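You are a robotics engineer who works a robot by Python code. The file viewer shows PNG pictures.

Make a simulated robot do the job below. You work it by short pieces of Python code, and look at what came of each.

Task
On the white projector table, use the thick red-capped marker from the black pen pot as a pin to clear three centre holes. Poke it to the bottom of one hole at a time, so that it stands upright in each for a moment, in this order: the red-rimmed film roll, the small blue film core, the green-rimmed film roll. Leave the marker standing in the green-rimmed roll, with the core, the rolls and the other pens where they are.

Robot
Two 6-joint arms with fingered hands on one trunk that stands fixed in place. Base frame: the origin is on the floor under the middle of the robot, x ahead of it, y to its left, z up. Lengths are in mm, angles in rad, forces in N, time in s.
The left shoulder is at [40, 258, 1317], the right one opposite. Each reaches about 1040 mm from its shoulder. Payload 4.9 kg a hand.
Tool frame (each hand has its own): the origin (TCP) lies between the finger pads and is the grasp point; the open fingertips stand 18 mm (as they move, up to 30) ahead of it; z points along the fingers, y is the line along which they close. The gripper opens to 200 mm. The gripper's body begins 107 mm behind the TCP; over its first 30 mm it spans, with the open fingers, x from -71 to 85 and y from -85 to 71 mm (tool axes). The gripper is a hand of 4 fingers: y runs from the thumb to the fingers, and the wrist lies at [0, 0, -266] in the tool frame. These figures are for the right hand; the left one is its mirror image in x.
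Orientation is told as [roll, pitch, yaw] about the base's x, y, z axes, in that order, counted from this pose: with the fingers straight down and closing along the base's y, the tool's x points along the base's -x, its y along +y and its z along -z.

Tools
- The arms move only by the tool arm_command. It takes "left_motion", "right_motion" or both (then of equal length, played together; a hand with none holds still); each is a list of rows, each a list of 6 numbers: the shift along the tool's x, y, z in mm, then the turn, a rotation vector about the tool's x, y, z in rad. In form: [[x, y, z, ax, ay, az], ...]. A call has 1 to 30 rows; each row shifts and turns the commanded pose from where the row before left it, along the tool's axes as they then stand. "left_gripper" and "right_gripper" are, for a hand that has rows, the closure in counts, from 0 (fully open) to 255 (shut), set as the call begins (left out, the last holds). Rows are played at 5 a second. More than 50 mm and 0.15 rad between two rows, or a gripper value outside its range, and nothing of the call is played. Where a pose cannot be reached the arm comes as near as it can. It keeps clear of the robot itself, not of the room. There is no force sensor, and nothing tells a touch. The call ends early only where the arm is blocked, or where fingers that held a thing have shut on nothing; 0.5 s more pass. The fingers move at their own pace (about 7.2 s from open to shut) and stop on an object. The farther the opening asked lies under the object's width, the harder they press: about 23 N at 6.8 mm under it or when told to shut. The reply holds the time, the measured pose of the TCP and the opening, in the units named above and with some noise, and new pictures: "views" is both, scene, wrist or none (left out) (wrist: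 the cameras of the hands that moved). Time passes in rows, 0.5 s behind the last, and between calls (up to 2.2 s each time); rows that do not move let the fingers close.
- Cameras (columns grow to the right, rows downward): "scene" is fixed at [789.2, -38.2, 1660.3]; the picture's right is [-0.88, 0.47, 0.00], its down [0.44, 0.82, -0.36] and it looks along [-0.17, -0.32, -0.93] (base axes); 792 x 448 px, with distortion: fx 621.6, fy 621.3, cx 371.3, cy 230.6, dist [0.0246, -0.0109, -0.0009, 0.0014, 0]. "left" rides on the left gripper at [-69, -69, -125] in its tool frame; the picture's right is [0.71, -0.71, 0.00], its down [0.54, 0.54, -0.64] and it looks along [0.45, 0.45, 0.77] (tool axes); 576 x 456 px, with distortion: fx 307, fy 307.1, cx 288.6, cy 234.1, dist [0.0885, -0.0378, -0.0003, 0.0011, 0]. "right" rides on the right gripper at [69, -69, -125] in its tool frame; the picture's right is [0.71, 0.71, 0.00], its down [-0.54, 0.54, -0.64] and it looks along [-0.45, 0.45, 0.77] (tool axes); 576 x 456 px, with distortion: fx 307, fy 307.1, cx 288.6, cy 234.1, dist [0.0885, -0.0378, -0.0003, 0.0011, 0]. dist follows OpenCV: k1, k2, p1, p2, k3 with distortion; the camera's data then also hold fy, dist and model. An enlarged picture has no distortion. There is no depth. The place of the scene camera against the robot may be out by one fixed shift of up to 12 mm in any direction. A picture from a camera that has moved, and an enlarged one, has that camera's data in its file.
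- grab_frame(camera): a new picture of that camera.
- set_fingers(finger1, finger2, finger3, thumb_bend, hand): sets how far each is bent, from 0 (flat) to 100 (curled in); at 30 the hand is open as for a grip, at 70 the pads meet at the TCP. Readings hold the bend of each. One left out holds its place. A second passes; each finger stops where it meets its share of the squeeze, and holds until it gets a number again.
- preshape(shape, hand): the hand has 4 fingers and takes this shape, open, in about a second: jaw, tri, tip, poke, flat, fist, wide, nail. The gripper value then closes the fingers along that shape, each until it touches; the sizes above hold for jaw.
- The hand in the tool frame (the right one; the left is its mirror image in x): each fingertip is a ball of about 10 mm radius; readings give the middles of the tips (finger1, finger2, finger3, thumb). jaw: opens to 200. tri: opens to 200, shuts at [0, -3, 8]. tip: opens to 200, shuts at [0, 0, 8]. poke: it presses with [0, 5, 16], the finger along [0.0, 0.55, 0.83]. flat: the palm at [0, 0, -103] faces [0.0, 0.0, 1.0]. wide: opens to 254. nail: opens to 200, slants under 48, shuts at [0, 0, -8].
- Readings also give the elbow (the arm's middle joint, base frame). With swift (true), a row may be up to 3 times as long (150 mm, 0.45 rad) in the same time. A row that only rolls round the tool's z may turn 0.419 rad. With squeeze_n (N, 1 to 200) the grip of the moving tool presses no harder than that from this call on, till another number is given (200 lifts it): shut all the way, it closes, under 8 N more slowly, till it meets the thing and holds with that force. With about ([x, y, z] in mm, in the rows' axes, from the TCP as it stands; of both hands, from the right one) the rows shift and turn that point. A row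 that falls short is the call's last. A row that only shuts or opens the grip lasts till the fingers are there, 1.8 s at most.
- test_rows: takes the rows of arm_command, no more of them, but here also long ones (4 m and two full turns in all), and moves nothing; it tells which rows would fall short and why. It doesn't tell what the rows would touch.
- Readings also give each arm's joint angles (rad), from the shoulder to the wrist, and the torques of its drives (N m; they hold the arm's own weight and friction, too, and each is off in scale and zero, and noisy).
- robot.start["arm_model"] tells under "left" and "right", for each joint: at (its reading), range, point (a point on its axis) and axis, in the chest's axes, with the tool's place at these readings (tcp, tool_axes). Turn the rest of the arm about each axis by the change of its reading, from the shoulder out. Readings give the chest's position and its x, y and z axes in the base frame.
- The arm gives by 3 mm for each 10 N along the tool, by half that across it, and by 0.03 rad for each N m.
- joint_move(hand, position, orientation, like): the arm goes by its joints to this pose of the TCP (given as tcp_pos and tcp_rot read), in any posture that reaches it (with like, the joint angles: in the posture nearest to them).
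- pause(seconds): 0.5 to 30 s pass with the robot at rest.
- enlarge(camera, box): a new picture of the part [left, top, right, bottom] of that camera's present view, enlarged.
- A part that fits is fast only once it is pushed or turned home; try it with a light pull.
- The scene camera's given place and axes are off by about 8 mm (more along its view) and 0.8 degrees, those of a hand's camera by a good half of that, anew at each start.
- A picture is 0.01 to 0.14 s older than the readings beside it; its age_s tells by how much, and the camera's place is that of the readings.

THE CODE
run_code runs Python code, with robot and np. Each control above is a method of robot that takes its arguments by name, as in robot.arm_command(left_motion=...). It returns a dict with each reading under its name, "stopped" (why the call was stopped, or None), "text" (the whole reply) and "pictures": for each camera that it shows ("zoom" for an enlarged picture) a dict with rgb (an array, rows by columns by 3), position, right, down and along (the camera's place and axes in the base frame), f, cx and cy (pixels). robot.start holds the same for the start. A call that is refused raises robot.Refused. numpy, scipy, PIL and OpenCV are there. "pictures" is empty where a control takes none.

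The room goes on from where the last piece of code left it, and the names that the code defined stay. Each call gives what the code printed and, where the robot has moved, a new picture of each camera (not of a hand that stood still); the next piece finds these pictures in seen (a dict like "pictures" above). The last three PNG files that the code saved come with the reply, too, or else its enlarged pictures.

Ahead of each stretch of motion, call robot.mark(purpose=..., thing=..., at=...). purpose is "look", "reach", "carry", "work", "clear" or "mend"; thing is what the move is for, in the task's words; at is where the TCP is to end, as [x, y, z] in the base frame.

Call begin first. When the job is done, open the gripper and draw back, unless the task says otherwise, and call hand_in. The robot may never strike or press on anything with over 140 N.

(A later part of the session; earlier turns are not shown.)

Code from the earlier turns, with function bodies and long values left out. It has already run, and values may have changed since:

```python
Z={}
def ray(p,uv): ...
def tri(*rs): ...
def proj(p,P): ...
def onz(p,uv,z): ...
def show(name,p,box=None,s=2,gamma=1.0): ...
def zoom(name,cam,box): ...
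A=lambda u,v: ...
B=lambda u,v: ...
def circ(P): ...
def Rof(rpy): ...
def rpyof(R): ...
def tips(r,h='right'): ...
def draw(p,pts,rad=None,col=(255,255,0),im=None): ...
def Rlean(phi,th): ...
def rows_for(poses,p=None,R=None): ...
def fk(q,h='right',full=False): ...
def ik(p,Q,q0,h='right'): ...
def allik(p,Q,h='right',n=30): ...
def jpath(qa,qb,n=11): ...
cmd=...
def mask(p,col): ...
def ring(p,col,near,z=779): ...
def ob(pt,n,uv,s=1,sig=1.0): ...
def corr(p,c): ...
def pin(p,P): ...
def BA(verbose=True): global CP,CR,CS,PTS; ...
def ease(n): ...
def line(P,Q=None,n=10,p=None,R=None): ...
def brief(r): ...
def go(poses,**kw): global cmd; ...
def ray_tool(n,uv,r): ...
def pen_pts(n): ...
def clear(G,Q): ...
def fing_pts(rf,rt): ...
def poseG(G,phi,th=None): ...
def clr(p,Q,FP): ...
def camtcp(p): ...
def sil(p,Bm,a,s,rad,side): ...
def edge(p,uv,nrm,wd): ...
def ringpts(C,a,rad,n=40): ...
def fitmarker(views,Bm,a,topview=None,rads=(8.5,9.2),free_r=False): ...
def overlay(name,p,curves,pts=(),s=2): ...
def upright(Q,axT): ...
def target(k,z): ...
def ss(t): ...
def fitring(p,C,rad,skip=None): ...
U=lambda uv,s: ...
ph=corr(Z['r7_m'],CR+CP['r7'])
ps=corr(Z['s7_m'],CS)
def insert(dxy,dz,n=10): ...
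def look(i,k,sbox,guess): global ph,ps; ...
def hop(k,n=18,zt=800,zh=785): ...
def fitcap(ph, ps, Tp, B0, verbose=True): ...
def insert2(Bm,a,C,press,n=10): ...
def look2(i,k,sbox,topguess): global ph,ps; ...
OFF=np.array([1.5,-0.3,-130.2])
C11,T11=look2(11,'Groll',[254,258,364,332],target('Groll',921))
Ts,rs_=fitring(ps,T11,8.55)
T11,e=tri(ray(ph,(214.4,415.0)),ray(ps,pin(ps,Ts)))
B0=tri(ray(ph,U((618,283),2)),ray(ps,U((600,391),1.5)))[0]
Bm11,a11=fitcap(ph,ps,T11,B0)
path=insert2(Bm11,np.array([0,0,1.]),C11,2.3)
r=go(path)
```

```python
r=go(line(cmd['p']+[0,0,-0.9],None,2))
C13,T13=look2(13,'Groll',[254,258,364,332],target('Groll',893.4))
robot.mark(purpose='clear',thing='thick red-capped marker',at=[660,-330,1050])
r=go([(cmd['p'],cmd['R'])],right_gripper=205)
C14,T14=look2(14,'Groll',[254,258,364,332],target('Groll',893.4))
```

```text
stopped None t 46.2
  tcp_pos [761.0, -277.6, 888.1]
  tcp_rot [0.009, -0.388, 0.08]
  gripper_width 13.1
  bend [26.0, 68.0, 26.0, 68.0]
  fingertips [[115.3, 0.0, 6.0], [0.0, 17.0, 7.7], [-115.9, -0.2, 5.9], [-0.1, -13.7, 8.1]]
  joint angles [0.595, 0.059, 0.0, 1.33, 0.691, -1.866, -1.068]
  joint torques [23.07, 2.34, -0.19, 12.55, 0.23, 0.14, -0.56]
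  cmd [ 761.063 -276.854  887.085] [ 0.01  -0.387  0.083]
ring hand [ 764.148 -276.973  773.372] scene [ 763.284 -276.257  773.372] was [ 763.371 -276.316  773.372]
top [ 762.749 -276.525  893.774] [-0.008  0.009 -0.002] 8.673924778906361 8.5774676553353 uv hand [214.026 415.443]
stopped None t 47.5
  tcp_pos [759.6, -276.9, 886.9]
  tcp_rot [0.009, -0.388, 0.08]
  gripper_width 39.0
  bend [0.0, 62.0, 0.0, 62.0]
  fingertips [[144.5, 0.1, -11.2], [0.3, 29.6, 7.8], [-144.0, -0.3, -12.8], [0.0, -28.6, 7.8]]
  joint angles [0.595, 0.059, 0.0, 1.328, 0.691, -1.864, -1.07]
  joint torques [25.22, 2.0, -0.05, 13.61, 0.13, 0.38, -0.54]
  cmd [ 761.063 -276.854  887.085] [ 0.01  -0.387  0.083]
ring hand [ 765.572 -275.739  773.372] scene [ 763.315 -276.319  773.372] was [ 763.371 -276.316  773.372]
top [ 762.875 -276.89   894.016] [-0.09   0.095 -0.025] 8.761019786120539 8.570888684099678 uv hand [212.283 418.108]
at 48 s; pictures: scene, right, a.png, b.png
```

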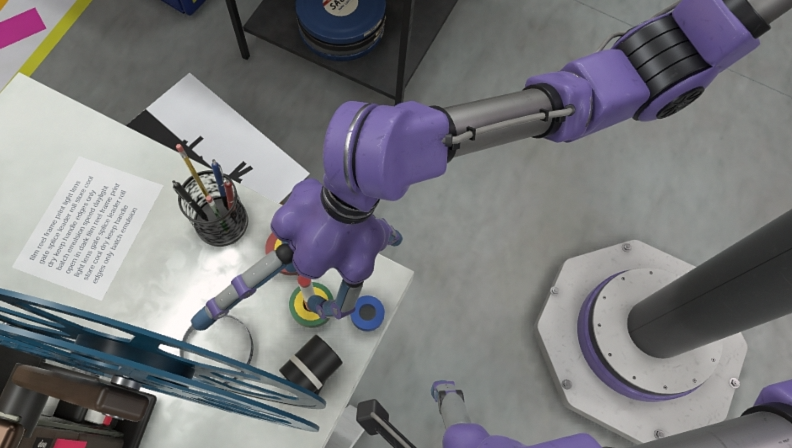

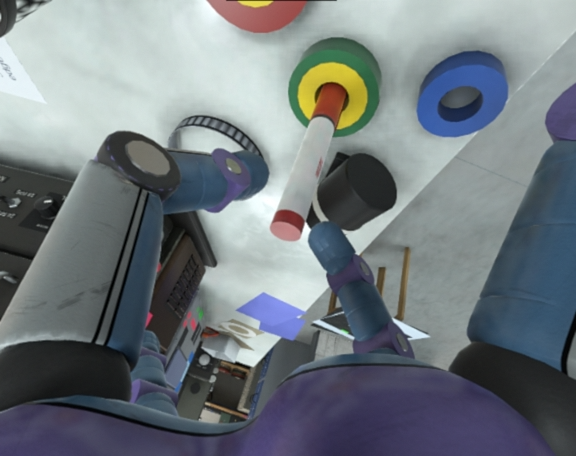

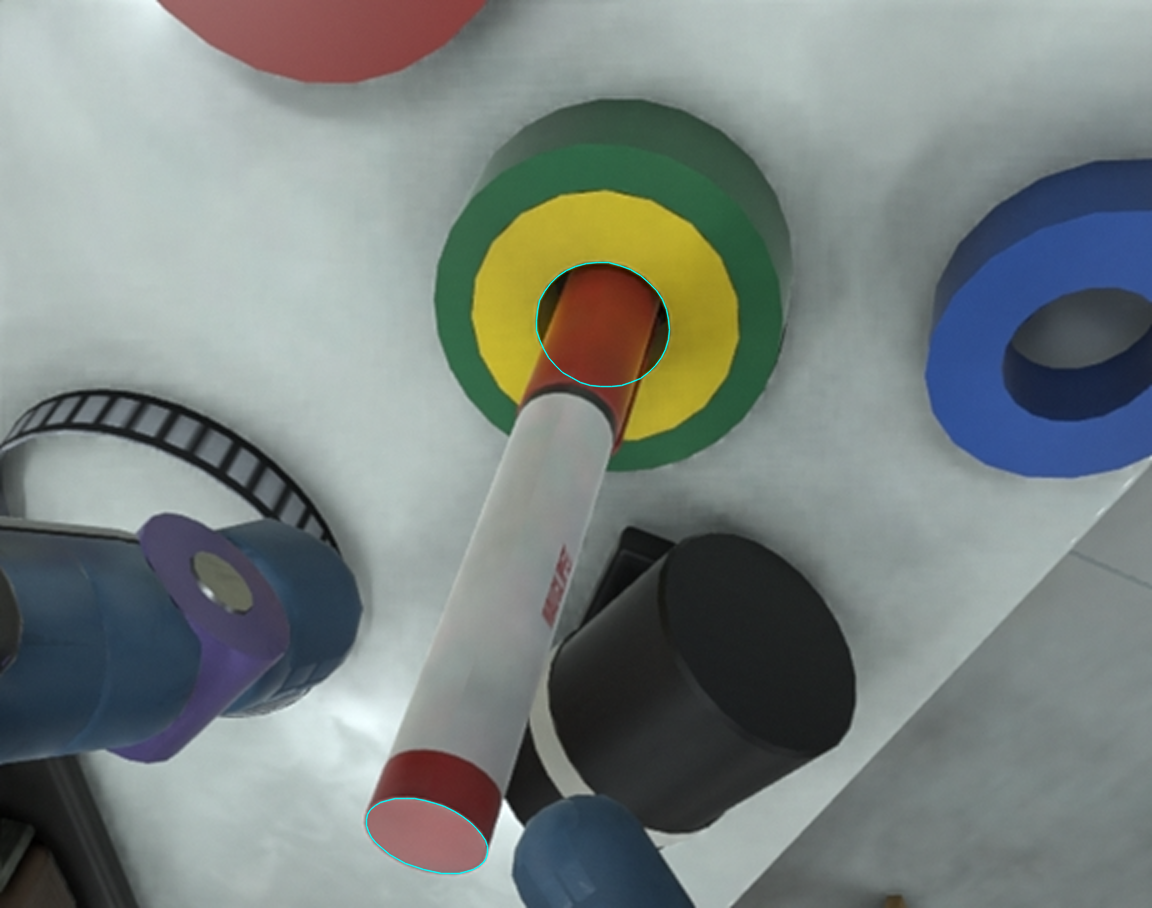

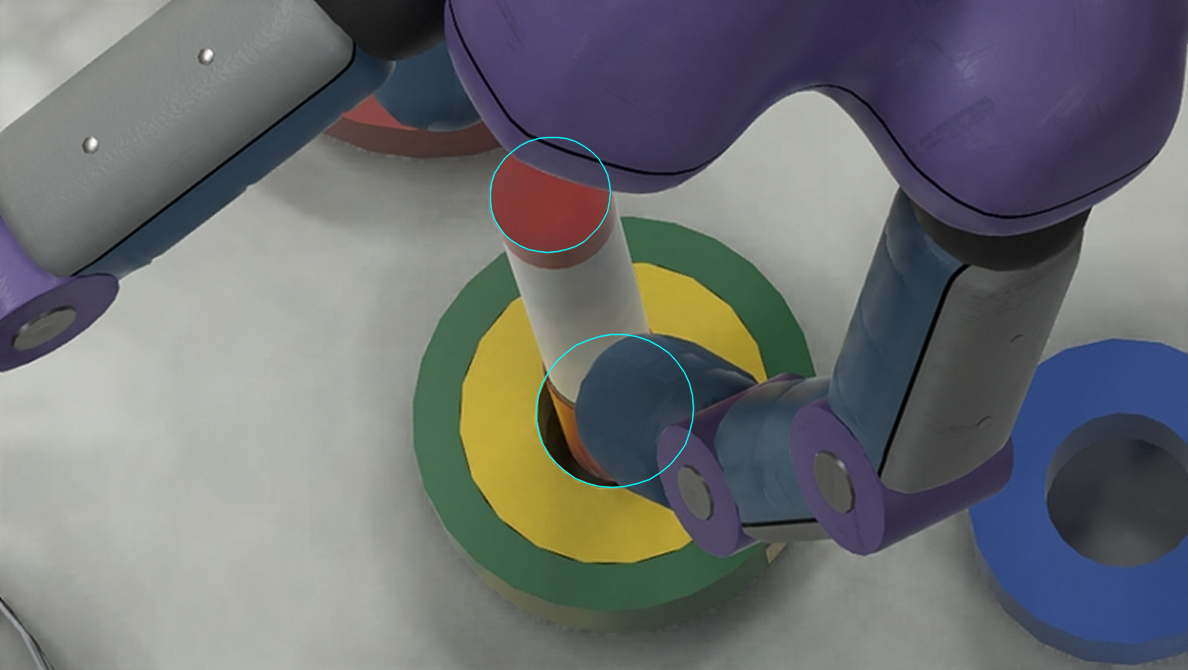

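```python
p0=cmd['p'];p1=np.array([650,-340,1040.]);n=24;t=np.arange(1,n+1)/n
path=[(p0+(p1-p0)*[a,b,c],cmd['R']) for a,b,c in zip(ss(t),ss((t-.3)/.7),ss(t/.85))]
robot.mark(purpose='clear',thing='thick red-capped marker',at=p1.tolist())
r=go(path,right_gripper=0)
zoom('sF_pot','scene',[150,130,280,260]);zoom('sF_rolls','scene',[255,210,405,350])
show('a',np.vstack([Z['s_pot']['rgb'],Z['sF_pot']['rgb']]),None,1)
show('b',np.vstack([Z['s_rolls']['rgb'],Z['sF_rolls']['rgb']]),None,1)
pf=corr(Z['sF_rolls'],CS);p0_=corr(Z['s_rolls'],CS)
for k in ('Rroll','Bcore','Groll'): print(k,fitring(pf,PTS[k],24.8)[0]-fitring(p0_,PTS[k],24.8)[0])
print('marker top',fitring(pf,T14,8.55))
```

```text
stopped None t 52.9
  tcp_pos [649.5, -340.1, 1040.7]
  tcp_rot [0.009, -0.388, 0.08]
  gripper_width 198.5
  bend [0.0, 30.0, 0.0, 31.0]
  fingertips [[145.9, 0.2, -12.7], [0.1, 110.0, 8.0], [-146.3, -0.1, -12.8], [0.0, -108.8, 8.0]]
  joint angles [0.527, 0.318, 0.0, 1.843, 1.431, -2.578, -0.492]
  joint torques [20.31, 7.23, -0.69, 10.41, 0.19, 0.04, -0.59]
  cmd [ 650. -340. 1040.] [ 0.01  -0.387  0.083]
Rroll [-0.001 -0.011  0.   ]
Bcore [0.003 0.008 0.   ]
Groll [ 0.002 -0.032  0.   ]
marker top (array([ 762.928, -276.899,  894.016]), np.float64(8.569442846284067))
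at 53 s; pictures: scene, right, a.png, b.png
```

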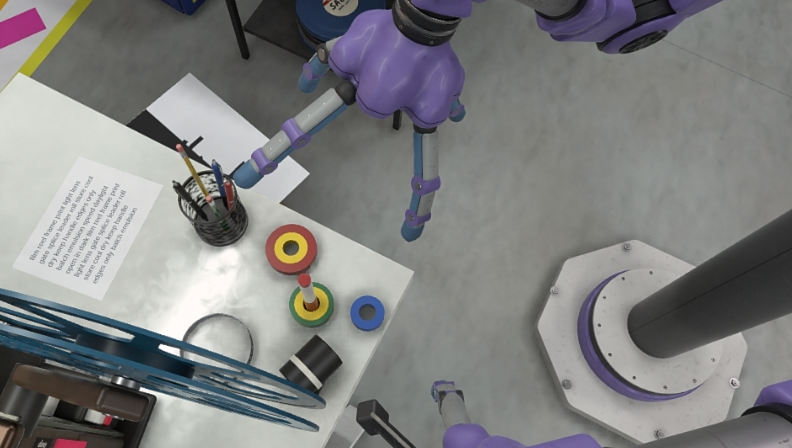

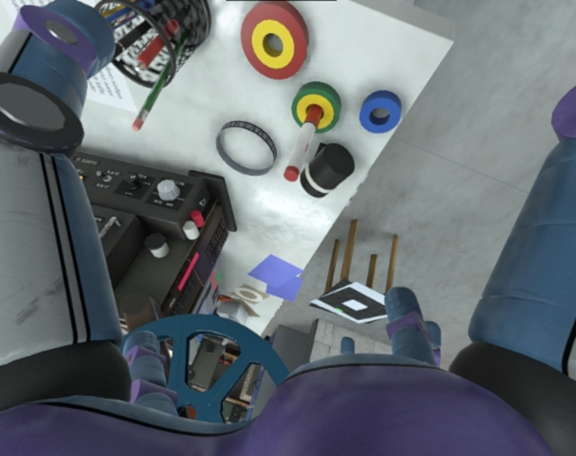

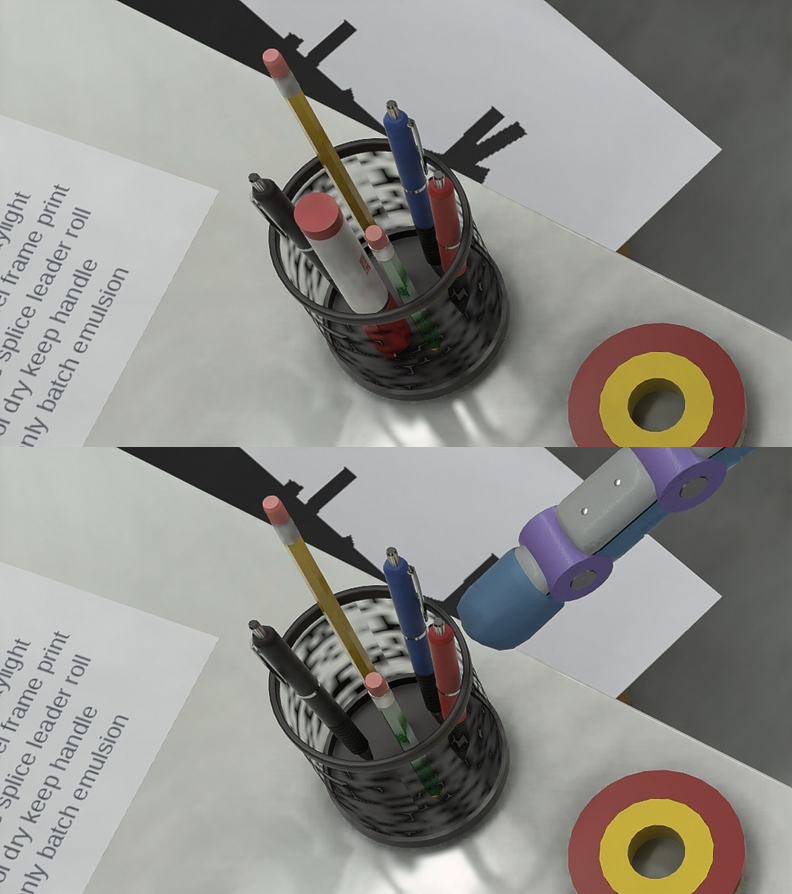

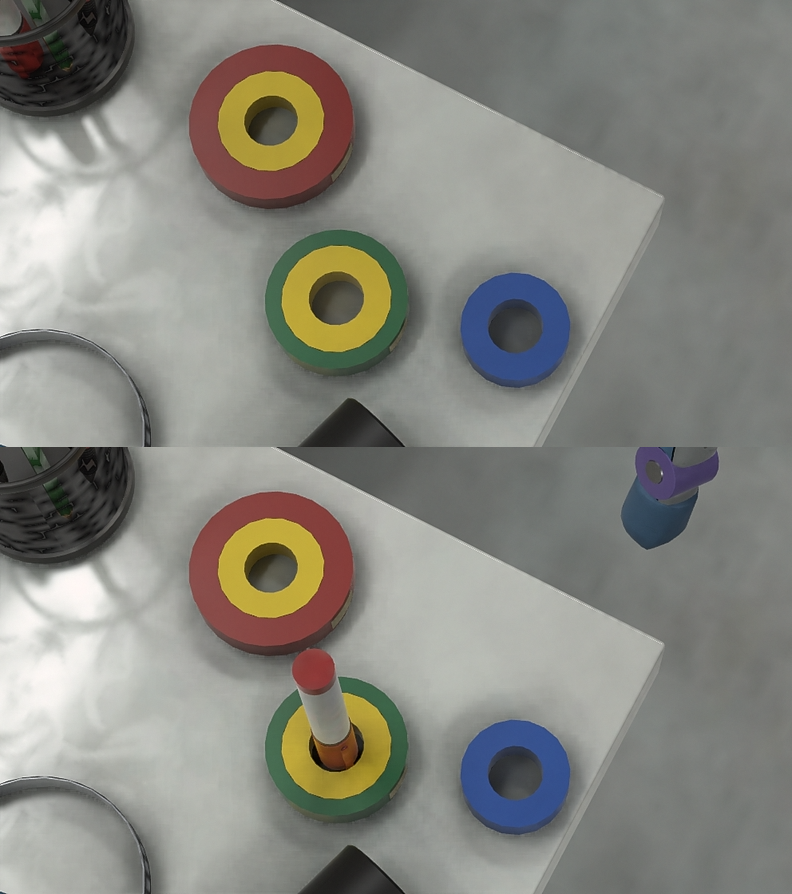

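Request:
hand_in()

```text
Handed in.
```

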